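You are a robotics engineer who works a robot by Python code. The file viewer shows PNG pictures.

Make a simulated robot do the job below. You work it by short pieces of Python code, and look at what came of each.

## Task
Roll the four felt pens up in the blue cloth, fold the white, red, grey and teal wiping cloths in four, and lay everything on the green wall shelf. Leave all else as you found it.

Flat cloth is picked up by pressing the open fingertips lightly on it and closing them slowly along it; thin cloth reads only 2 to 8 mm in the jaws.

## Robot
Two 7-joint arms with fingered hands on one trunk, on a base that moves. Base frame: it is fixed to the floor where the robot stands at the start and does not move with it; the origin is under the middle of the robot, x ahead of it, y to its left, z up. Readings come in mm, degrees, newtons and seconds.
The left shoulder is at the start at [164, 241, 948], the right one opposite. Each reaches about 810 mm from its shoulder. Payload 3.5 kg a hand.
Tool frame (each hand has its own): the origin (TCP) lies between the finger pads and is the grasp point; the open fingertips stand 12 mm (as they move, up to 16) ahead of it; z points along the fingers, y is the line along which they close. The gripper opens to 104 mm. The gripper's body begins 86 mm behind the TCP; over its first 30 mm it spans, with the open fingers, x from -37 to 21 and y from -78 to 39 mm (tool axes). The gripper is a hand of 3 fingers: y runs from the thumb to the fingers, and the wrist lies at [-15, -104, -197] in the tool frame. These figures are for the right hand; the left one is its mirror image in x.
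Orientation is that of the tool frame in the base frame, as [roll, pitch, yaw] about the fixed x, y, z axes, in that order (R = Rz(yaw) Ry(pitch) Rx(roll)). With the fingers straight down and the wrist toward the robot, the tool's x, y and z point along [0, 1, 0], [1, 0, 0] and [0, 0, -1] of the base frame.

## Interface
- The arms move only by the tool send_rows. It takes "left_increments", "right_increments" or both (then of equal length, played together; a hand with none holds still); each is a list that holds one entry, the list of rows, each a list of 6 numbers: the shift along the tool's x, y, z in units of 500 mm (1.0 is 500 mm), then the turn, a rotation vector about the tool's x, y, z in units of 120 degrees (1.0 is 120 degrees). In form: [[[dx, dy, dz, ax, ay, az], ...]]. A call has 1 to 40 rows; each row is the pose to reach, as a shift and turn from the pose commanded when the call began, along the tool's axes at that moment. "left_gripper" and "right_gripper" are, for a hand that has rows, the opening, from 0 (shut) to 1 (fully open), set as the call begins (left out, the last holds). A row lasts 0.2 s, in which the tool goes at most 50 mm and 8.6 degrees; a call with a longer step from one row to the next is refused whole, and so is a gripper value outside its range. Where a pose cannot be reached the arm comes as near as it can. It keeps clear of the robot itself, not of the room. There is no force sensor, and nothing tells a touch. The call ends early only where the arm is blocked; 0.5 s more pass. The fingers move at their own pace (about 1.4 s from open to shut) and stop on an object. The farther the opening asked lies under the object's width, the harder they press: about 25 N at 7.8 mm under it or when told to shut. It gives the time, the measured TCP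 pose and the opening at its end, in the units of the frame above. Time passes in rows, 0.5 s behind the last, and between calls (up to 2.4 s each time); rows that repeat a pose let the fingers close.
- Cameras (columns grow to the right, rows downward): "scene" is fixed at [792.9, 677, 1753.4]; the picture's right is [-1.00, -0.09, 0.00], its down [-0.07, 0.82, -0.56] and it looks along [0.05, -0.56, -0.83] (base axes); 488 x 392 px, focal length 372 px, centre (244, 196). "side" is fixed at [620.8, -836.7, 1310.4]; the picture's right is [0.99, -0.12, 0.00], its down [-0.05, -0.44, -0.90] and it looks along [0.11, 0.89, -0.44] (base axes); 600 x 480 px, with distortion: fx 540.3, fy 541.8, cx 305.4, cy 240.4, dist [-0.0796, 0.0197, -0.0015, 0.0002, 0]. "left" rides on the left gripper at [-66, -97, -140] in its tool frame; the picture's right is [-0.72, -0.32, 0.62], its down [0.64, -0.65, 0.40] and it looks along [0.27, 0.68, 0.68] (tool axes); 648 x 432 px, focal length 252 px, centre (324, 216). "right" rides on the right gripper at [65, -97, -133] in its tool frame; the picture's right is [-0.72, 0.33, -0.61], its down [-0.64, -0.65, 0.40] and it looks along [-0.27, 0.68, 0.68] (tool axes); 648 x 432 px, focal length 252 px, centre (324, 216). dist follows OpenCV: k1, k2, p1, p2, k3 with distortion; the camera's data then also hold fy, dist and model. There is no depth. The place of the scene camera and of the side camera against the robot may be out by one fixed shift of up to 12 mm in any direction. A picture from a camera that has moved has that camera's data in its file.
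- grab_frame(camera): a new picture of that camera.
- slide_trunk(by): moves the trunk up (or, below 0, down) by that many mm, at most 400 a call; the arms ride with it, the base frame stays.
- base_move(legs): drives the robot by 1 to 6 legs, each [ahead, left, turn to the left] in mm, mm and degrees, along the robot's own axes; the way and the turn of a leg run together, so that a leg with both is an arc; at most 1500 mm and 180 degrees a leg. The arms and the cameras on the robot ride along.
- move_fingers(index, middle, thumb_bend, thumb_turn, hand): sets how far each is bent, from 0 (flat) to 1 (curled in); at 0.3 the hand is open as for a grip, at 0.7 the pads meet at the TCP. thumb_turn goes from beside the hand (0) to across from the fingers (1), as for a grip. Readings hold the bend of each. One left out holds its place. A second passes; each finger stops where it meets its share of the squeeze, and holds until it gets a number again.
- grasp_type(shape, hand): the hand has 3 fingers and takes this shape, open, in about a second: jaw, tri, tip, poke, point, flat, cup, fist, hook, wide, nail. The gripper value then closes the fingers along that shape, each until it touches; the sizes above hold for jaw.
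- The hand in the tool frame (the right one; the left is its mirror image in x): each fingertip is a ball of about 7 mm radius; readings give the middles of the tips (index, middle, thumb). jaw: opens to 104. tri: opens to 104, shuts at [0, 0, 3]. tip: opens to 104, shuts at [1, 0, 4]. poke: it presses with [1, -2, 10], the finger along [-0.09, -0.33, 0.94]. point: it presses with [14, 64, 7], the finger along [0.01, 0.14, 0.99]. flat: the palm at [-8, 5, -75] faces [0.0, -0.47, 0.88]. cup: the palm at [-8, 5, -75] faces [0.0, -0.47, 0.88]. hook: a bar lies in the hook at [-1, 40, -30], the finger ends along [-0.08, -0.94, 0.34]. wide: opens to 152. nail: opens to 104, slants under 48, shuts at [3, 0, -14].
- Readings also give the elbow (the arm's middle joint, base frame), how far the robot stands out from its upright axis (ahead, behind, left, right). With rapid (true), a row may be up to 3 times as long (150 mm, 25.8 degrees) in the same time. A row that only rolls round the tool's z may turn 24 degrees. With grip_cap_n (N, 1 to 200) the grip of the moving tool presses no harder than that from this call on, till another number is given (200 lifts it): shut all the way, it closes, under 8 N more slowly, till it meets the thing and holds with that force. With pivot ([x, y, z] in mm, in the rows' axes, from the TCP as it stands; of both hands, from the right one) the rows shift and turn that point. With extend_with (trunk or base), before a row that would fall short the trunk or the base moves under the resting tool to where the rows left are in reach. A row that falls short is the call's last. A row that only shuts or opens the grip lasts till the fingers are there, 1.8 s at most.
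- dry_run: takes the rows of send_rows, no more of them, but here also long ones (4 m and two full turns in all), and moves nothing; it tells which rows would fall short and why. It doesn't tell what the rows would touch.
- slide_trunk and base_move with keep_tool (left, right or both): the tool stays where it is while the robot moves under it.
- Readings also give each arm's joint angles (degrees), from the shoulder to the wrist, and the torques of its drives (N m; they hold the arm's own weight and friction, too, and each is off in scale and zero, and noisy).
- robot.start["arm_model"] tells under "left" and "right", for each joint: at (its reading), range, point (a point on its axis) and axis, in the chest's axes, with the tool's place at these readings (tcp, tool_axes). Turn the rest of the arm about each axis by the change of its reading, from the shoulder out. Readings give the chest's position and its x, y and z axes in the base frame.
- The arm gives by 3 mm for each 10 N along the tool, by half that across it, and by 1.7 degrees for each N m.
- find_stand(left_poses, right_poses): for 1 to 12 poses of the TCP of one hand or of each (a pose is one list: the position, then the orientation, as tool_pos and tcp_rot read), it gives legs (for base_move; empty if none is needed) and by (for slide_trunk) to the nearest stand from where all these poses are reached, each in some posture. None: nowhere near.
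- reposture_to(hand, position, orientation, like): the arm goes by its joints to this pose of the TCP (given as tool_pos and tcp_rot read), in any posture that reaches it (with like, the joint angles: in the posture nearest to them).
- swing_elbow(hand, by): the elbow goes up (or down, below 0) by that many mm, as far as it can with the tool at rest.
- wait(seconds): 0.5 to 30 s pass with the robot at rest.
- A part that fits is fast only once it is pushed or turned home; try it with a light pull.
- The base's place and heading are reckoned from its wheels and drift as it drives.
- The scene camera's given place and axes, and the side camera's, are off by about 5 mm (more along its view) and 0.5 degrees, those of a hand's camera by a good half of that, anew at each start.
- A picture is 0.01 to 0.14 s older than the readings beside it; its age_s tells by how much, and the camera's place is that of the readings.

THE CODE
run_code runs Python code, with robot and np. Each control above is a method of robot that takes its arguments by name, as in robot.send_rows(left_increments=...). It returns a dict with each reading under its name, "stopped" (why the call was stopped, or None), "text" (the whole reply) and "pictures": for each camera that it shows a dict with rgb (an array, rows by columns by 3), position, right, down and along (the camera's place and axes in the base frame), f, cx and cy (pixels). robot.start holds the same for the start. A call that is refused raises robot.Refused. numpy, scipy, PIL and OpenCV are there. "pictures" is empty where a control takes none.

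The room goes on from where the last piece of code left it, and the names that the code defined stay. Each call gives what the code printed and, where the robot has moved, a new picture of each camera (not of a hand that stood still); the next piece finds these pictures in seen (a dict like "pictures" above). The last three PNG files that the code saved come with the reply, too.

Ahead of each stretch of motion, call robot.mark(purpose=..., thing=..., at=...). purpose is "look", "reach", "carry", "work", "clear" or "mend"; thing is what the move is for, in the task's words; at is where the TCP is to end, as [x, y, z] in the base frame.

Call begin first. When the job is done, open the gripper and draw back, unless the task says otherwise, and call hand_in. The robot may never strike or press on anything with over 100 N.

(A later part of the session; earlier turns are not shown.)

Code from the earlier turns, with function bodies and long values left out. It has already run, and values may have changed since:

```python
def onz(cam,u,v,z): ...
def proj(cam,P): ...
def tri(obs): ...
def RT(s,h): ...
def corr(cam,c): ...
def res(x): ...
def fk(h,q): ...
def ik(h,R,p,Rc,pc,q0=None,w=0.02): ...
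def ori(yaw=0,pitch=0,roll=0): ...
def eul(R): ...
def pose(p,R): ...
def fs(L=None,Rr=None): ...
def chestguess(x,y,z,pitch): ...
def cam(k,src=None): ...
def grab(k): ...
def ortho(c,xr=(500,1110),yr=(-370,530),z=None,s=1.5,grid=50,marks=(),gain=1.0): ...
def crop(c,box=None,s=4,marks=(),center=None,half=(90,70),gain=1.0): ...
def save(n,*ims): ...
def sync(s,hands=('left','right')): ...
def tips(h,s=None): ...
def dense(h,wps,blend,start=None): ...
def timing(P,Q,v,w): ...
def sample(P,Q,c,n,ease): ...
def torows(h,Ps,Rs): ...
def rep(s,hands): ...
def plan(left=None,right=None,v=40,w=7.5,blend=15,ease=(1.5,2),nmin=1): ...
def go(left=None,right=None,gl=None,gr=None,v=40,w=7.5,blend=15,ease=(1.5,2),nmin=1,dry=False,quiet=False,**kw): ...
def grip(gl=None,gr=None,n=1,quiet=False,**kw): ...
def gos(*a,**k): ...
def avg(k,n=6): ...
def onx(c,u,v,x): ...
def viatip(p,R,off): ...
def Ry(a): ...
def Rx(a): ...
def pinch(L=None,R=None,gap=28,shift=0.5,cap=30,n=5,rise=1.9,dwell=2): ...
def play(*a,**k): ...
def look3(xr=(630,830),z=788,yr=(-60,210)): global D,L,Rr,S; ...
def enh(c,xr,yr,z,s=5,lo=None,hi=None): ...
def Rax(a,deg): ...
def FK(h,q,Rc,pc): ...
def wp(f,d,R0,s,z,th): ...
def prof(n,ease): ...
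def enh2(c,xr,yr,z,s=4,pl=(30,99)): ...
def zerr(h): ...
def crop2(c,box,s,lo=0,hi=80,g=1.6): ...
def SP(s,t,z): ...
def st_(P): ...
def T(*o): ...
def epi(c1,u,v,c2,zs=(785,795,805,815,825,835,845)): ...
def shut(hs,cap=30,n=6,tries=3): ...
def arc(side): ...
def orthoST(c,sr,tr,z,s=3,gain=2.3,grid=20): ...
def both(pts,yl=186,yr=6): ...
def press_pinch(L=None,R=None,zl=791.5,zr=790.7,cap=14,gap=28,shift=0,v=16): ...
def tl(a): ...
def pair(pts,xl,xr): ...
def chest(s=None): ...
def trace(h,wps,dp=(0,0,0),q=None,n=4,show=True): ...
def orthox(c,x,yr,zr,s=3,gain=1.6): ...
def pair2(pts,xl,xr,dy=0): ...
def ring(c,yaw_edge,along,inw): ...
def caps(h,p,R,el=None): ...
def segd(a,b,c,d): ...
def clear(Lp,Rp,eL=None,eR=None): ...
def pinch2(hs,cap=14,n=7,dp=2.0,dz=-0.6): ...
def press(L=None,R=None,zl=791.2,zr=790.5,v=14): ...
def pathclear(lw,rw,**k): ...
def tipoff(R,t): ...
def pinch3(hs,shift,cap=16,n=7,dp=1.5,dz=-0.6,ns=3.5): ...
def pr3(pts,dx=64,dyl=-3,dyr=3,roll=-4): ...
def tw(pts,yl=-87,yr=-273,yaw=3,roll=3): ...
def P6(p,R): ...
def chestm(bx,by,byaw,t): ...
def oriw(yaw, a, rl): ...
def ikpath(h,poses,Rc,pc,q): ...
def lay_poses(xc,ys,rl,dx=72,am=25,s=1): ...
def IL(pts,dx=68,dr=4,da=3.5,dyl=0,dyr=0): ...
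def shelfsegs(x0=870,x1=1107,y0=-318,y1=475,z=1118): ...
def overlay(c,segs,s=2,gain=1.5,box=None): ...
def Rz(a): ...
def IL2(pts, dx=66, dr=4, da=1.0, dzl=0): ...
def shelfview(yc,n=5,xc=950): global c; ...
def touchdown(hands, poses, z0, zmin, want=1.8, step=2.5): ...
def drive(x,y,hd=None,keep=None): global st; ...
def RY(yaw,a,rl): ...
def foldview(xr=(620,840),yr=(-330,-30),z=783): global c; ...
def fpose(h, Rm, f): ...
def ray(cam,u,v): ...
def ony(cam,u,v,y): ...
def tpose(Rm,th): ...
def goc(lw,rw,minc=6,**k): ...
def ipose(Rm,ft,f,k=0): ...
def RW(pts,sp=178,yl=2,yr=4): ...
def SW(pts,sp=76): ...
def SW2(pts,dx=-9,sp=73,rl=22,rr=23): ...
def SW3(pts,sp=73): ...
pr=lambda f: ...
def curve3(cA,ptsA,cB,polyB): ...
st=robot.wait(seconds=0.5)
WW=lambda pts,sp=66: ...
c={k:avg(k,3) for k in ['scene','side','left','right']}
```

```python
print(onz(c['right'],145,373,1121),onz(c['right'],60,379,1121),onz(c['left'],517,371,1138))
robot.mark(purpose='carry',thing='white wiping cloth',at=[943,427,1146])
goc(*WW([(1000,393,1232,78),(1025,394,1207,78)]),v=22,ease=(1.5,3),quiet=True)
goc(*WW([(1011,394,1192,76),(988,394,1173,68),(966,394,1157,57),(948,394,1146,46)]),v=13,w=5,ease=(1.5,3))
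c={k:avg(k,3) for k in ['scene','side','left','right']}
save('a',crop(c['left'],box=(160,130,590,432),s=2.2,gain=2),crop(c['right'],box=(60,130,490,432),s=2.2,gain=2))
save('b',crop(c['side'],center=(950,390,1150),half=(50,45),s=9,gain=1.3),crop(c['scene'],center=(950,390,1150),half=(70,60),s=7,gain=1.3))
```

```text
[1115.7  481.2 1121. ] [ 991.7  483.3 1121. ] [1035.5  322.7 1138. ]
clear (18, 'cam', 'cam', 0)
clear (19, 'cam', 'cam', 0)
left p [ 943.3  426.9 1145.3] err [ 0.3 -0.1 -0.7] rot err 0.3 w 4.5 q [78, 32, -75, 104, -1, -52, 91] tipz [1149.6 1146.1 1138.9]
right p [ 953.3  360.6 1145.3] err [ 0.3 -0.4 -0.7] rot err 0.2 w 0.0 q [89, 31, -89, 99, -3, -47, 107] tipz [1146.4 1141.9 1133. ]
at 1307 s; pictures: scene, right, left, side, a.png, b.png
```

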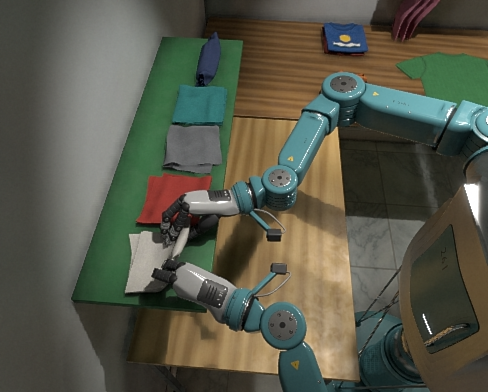

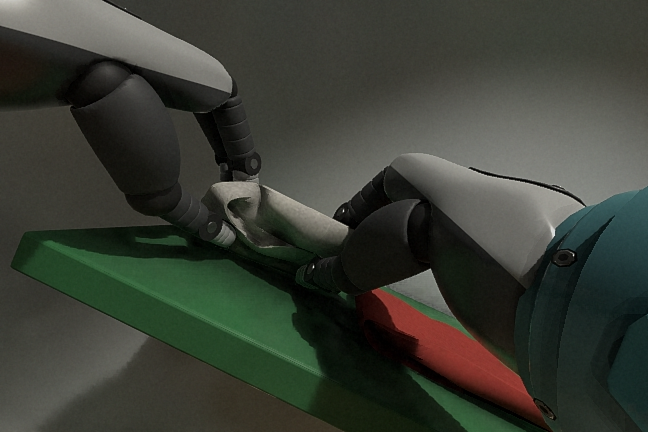

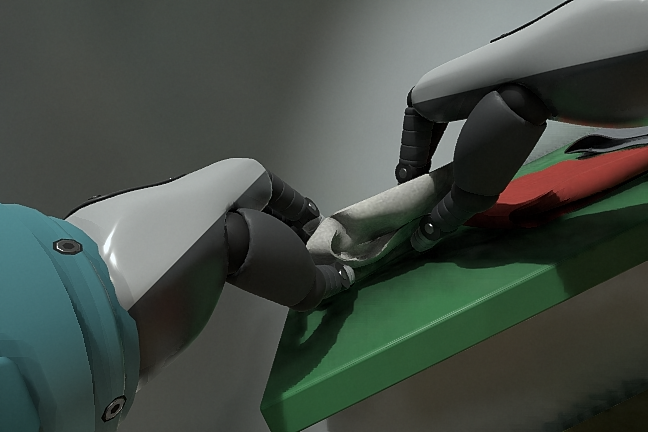

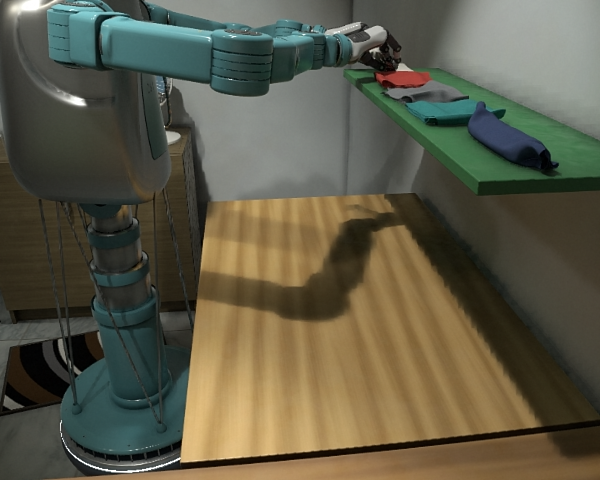

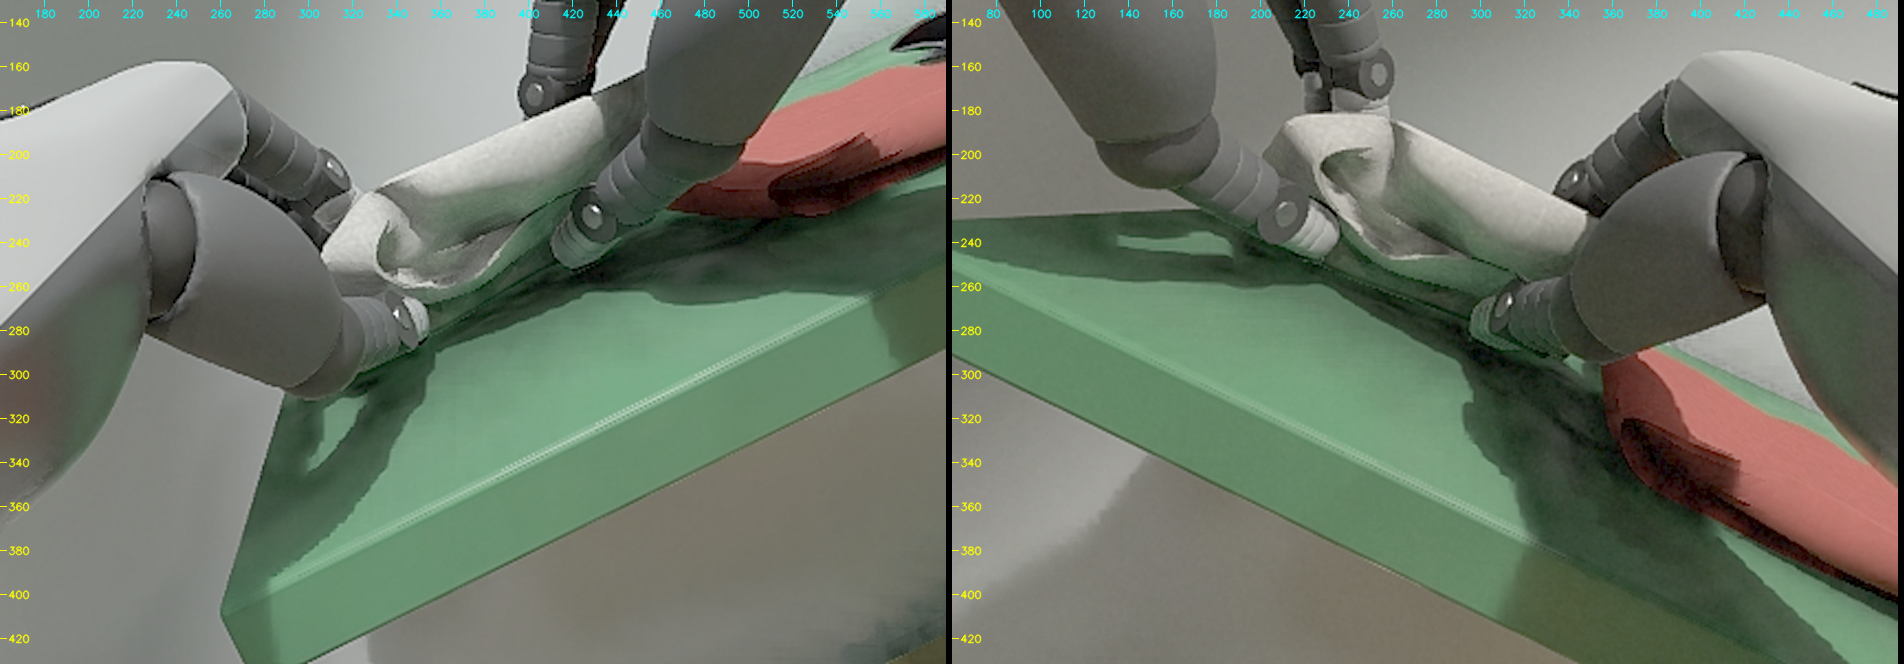

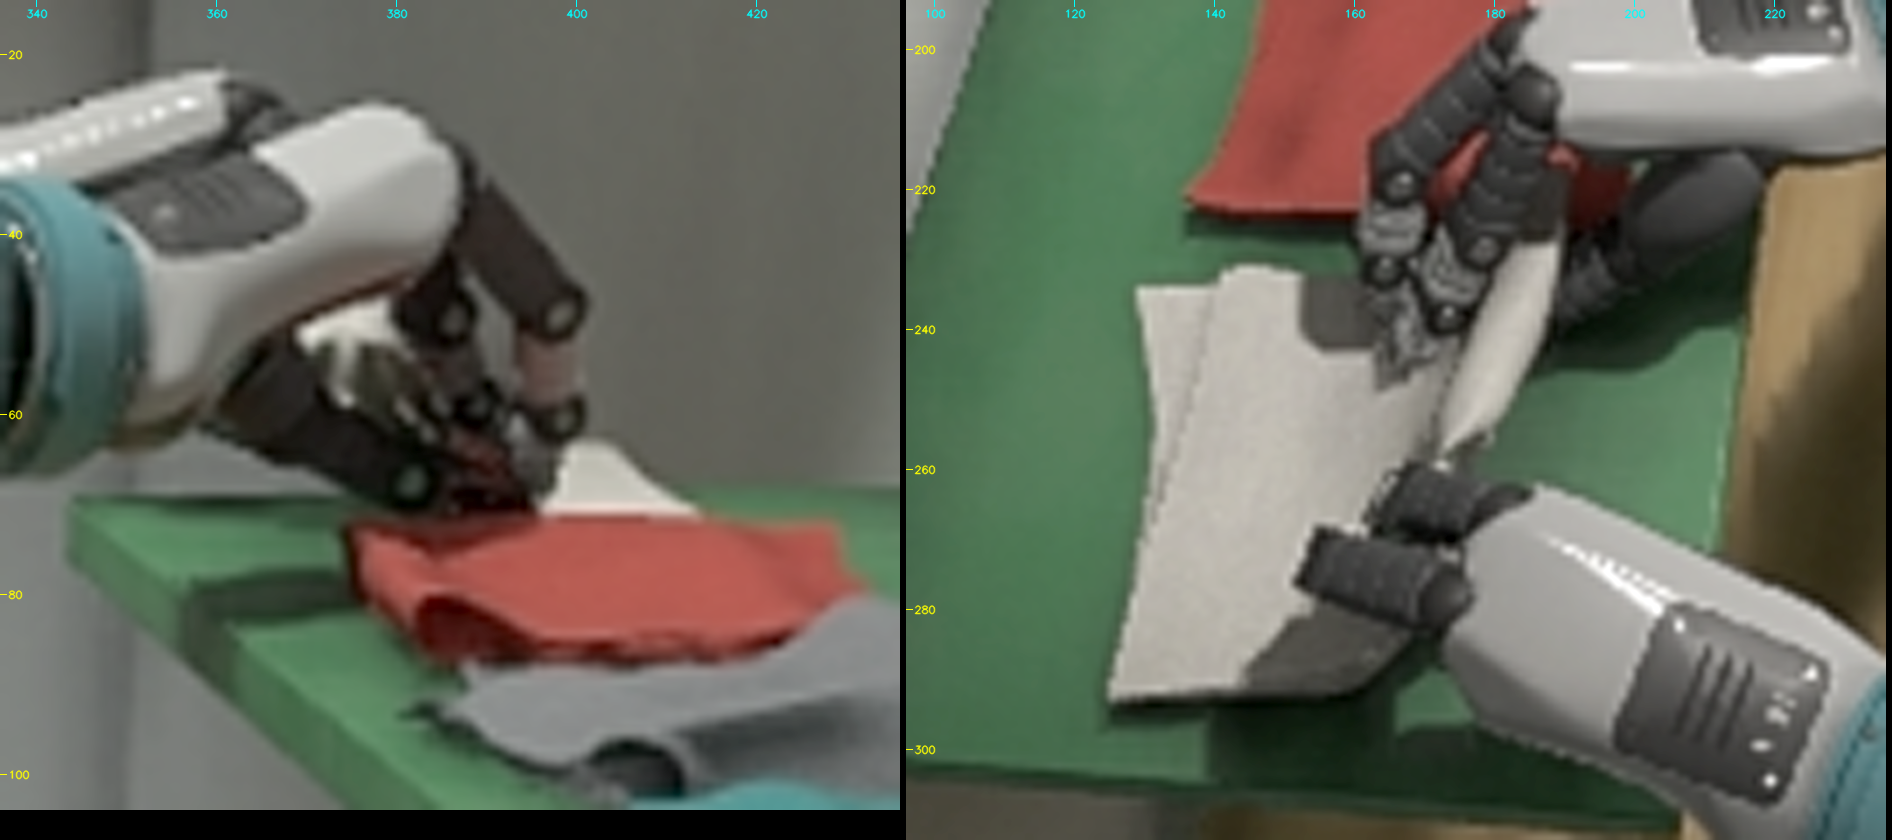

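```python
robot.mark(purpose='clear',thing='white wiping cloth',at=[860,430,1225])
goc(*WW([(947,394,1151,45)]),gl=24,gr=22,v=10,nmin=3,quiet=True)
goc(*WW([(931,397,1162,42),(900,399,1167,38),(875,399,1188,30),(875,398,1225,16)],sp=68),gl=52,gr=52,v=18,ease=(1,2))
shelfview(395)
```

```text
clear (19, 'cam', 'cam', 0)
clear (19, 'cam', 'cam', 0)
left p [ 870.2  431.9 1224.8] err [ 0.2 -0.1 -0.2] rot err 0.2 w 50.1 q [98, 32, -68, 104, 54, -75, 77] tipz [1232.6 1226.  1213.3]
right p [ 880.1  364.4 1225.4] err [0.1 0.4 0.4] rot err 0.3 w 49.6 q [112, 31, -86, 101, 60, -60, 85] tipz [1233.4 1226.7 1213.8]
at 1310 s; pictures: scene, right, left, side, a.png, b.png, c.png
```

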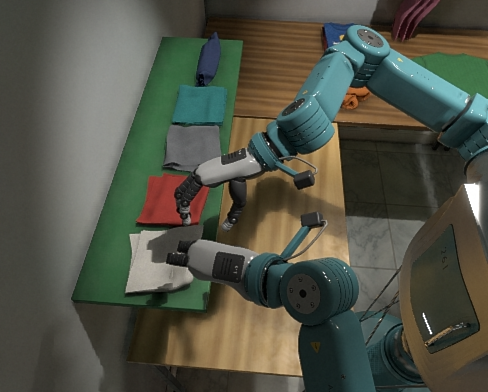

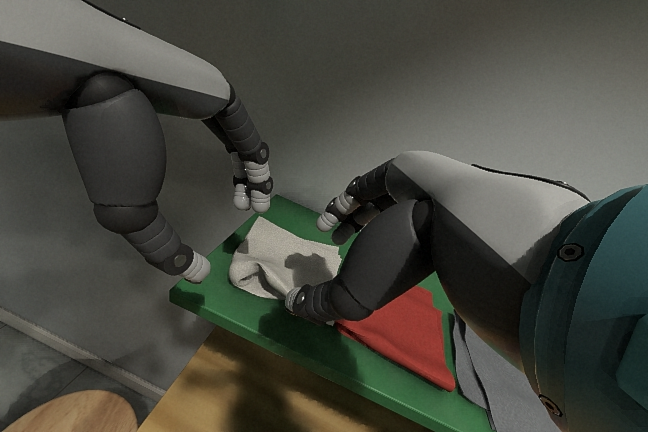

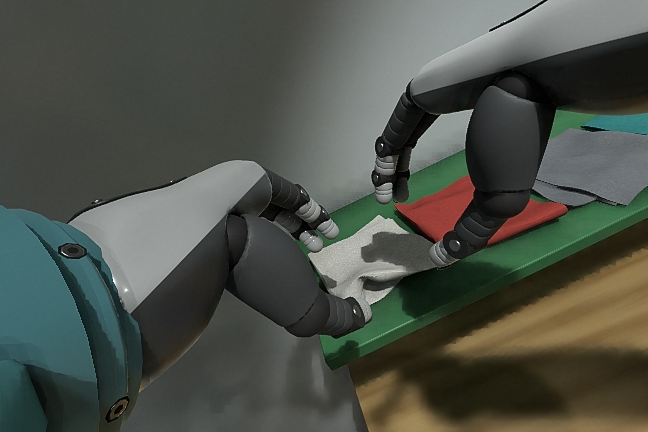

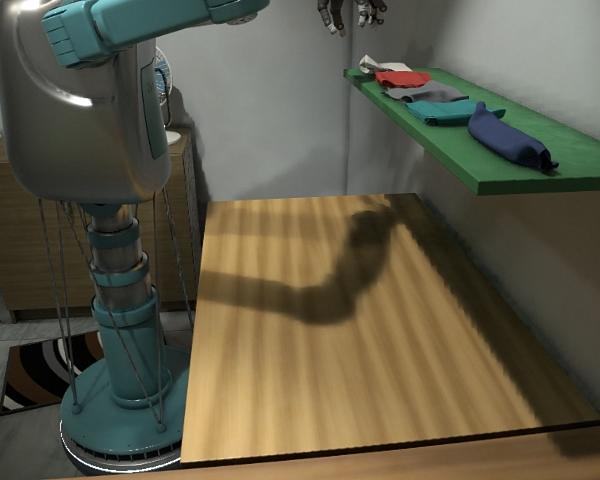

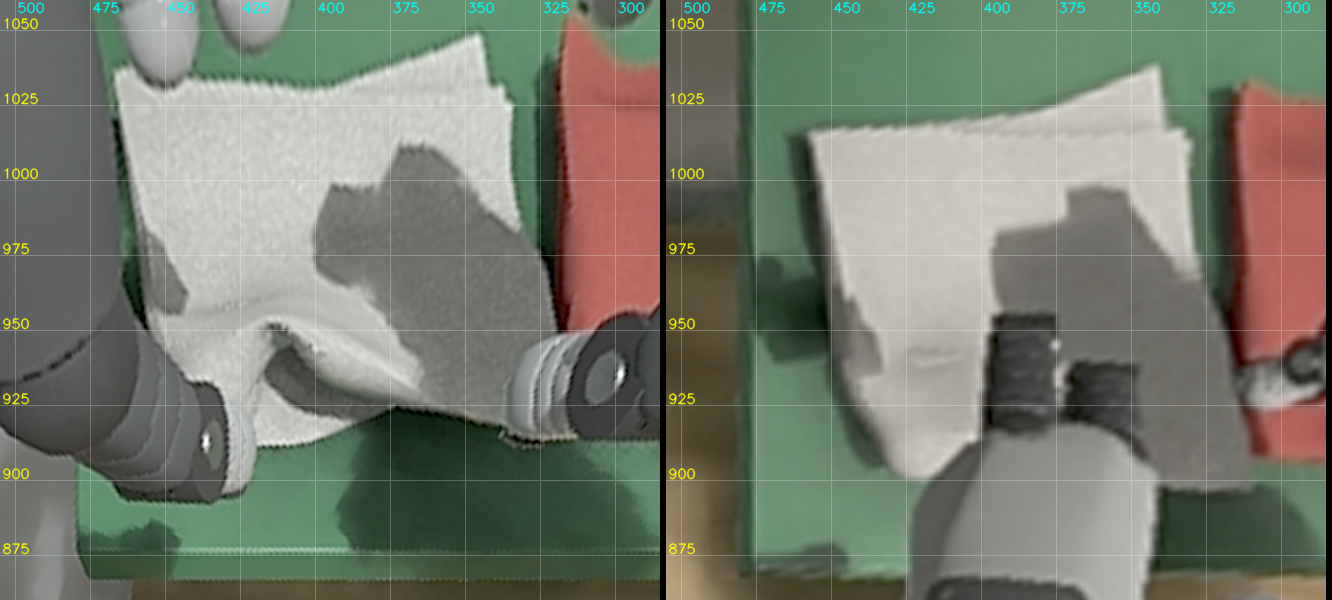

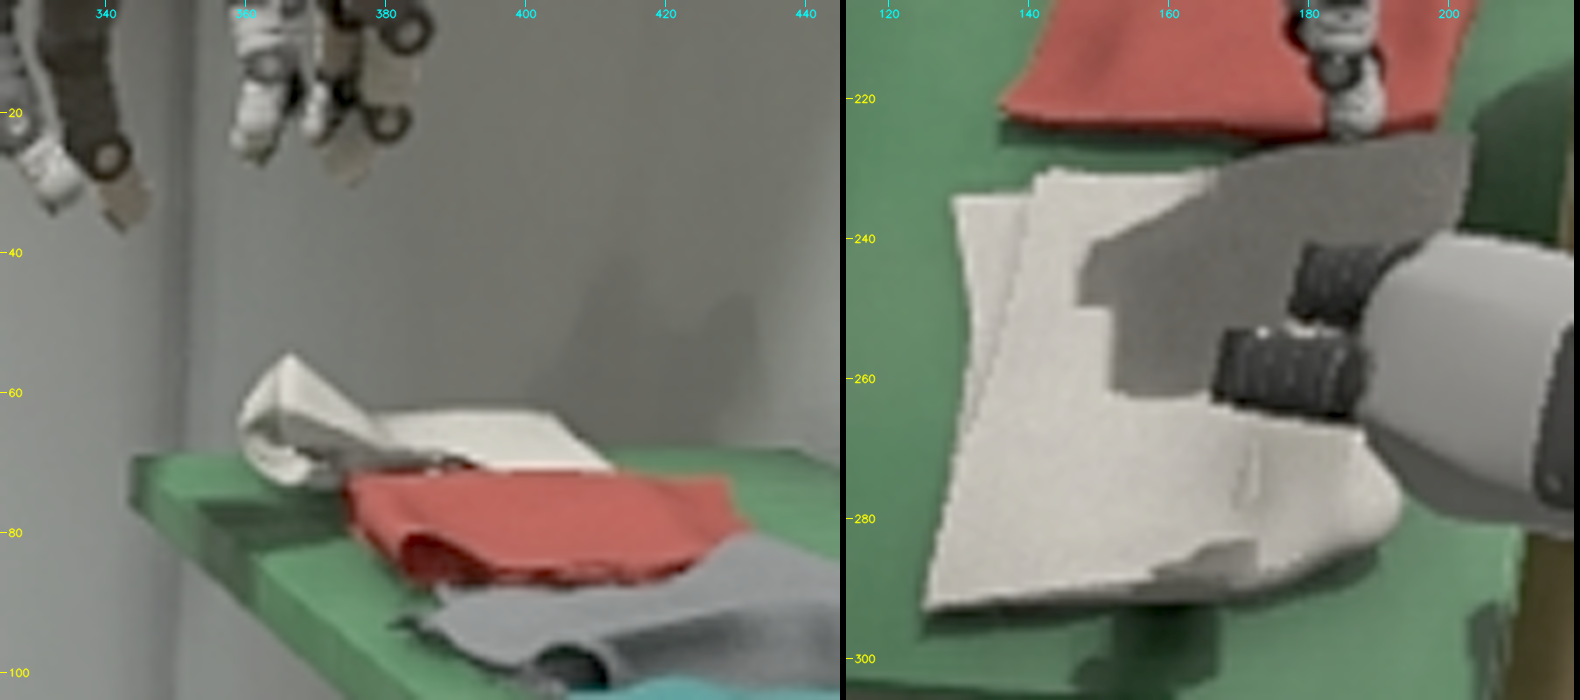

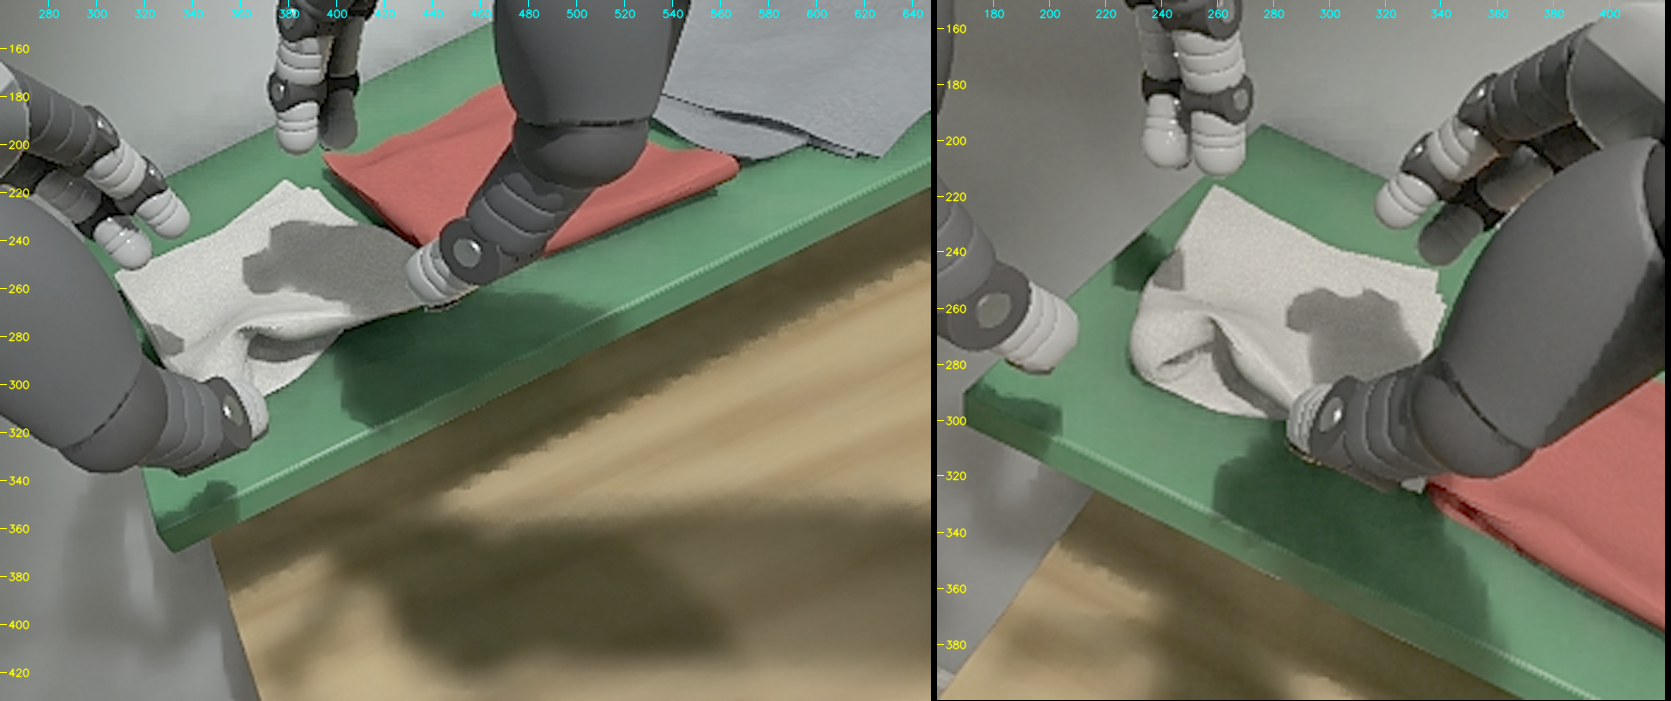

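```python
T((c['left'],360,276),(c['right'],258,263),(c['side'],366.3,54.5))
T((c['left'],309,253),(c['right'],259,216))
T((c['left'],378,215),(c['right'],338,246))
cc={k:avg(k,10) for k in ['left','right','side']}
save('a',crop(cc['right'],box=(215,205,345,335),s=7,gain=1.4),crop(cc['left'],box=(300,205,460,325),s=6,gain=1.4))
save('b',crop(cc['side'],box=(340,40,450,120),s=12,gain=1.3))
```

```text
[ 912.2  417.1 1161. ] s,t,z [1001.3   48.6 1161. ] [2.7, 1.2, 3.5]
[ 998.8  459.3 1149.2] s,t,z [1097.3   55.7 1149.2] [0.9, 0.9]
[1033.3  350.2 1131.9] s,t,z [1088.8  -58.4 1131.9] [0.4, 0.4]
at 1310 s; pictures: a.png, b.png
```

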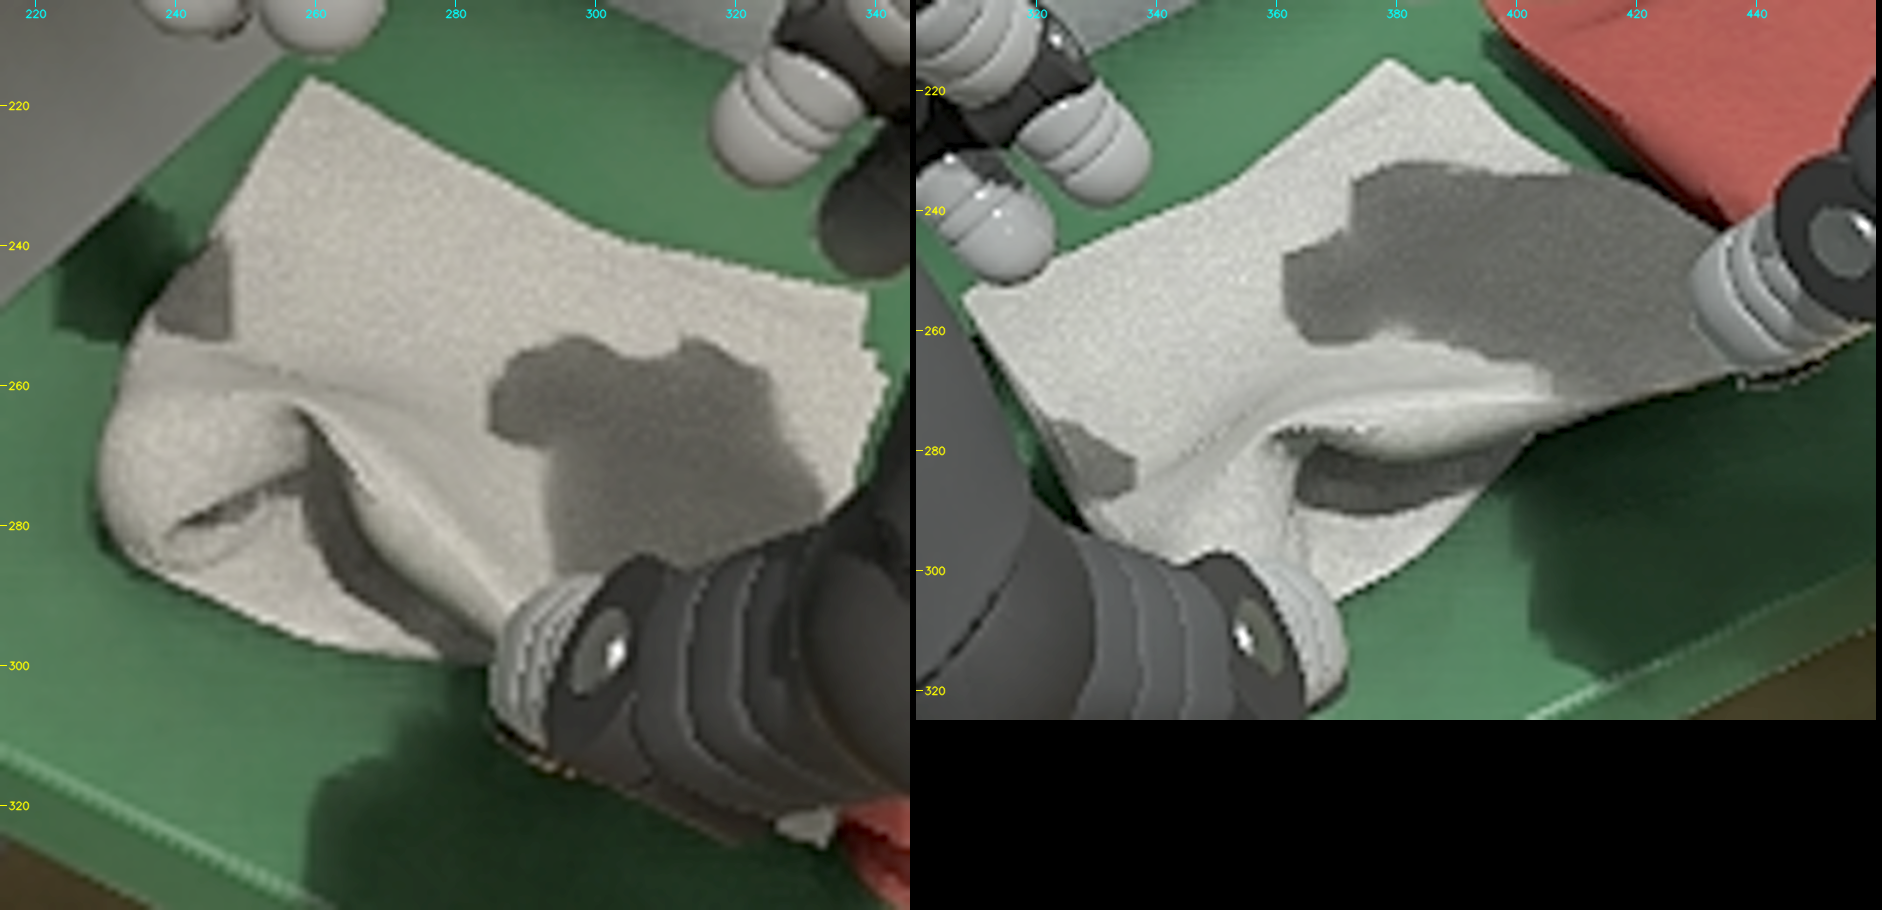

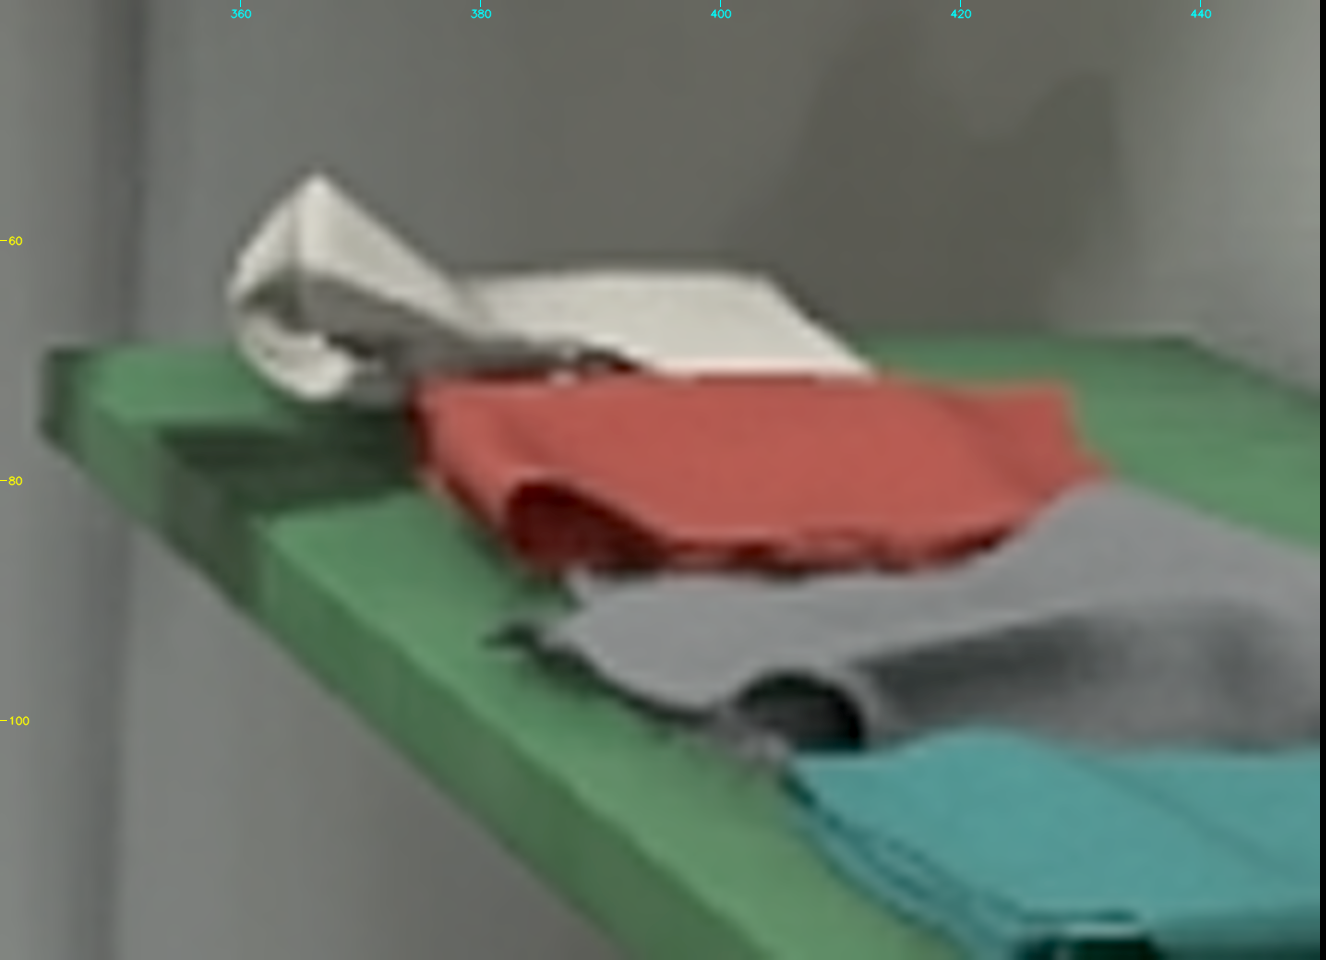

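```python
robot.mark(purpose='work',thing='white wiping cloth',at=[945,422,1137])
RL=ori(0,3,-23);RR=ori(0,5,26)
lw=[((950,424,1205),ori(0,7,-23)),((957,422,1178),RL),((950,422,1158),RL),((945,422,1144),RL)]
rw=[((950,359,1205),ori(0,8,26)),((957,357,1178),RR),((957,357,1158),RR),((957,357,1143),RR)]
goc(lw,rw,v=14,blend=8,ease=(1.5,3))
print(tips('left').round(1),tips('right').round(1))
c={k:avg(k,3) for k in ['left','right','side']}
save('a',crop(c['left'],box=(280,180,580,420),s=3,gain=1.4),crop(c['right'],box=(100,170,400,410),s=3,gain=1.5))
save('b',crop(c['side'],box=(340,40,450,120),s=10,gain=1.3))
```

```text
clear (17, 'cam', 'cam', 7)
left p [ 945.6  422.5 1144.2] err [0.6 0.5 0.2] rot err 0.2 w 50.1 q [94, 21, -70, 75, 62, -67, 61] tipz [1144.5 1137.8 1140.2]
right p [ 957.2  357.1 1142.3] err [ 0.2  0.1 -0.7] rot err 0.1 w 49.6 q [102, 22, -87, 74, 72, -53, 65] tipz [1144.2 1137.2 1136.7]
[[ 978.8  415.4 1144.5]
 [ 978.7  431.  1137.8]
 [ 911.9  421.8 1140.2]] [[ 989.9  364.2 1144.2]
 [ 990.6  348.8 1137.2]
 [ 924.8  358.8 1136.7]]
at 1313 s; pictures: scene, right, left, side, a.png, b.png
```

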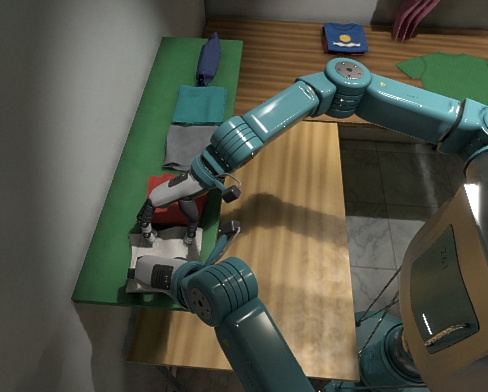

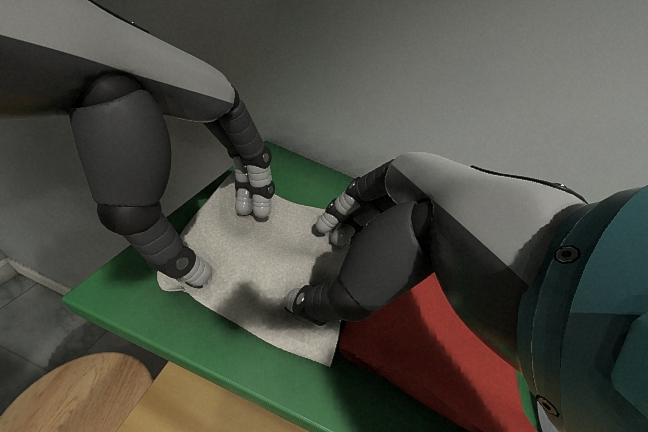

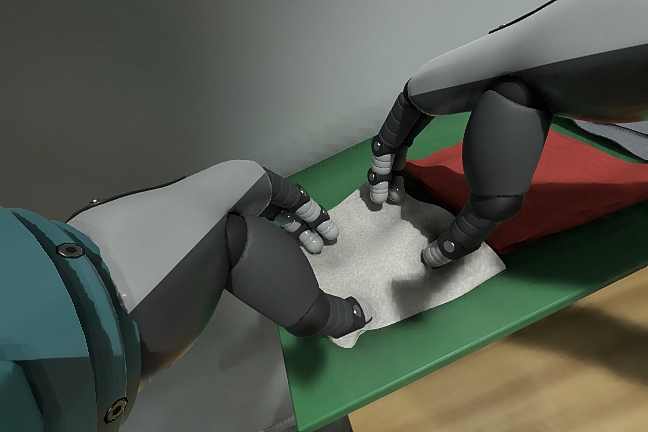

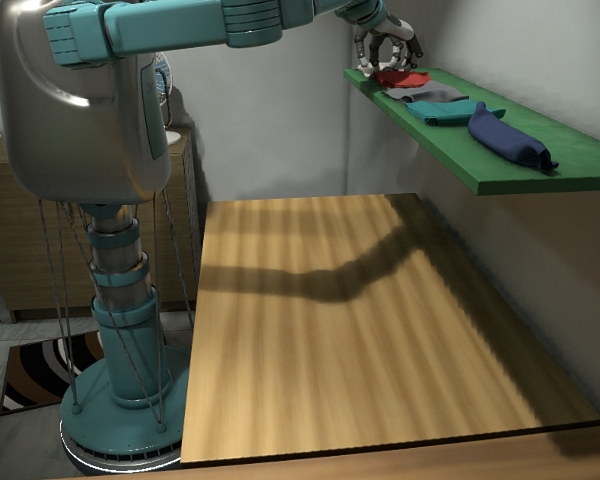

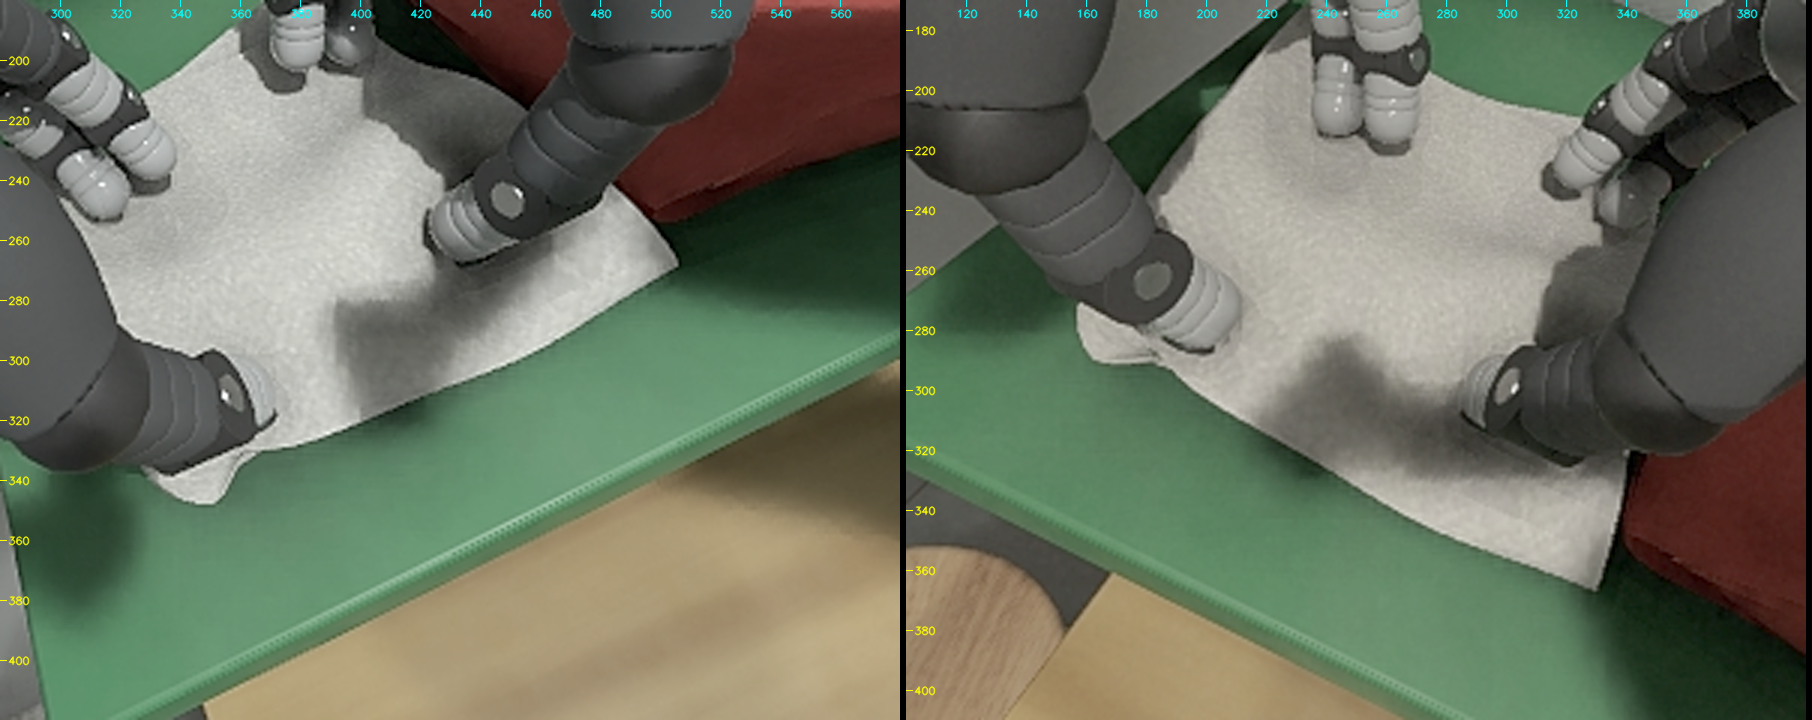

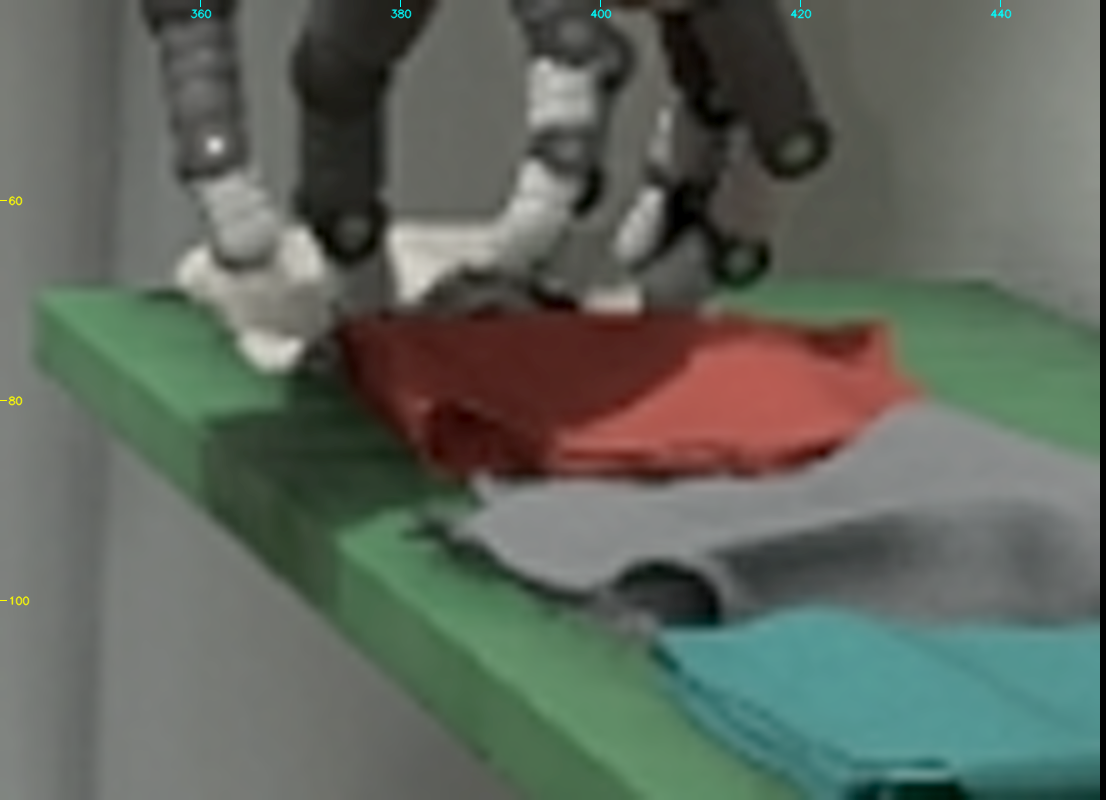

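```python
go([((945,422,1136.5),RL)],[((957,357,1136),RR)],v=4,ease=(1,2),quiet=True)
print(zerr('left'),zerr('right'))
RL=ori(-3,3,-23);RR=ori(-3,5,26)
goc([((955,429.5,1136.5),RL)],[((963.5,364,1136),RR)],v=6,w=3,ease=(1.5,2),quiet=True)
robot.mark(purpose='clear',thing='white wiping cloth',at=[880,440,1230])
lw=[((954,430,1160),RL),((930,434,1205),ori(0,8,-22)),((890,440,1230),ori(0,12,-20))]
rw=[((962,363,1160),RR),((935,356,1205),ori(0,8,24)),((890,345,1230),ori(0,12,20))]
goc(lw,rw,v=20,ease=(2,2),quiet=True)
shelfview(395)
save('c',crop(c['left'],box=(280,180,580,420),s=3,gain=1.4),crop(c['right'],box=(100,170,400,410),s=3,gain=1.5))
```

```text
1.599999999999909 1.099999999999909
clear (17, 'cam', 'cam', 0)
clear (18, 'cam', 'cam', 0)
at 1318 s; pictures: scene, right, left, side, a.png, b.png, c.png
```

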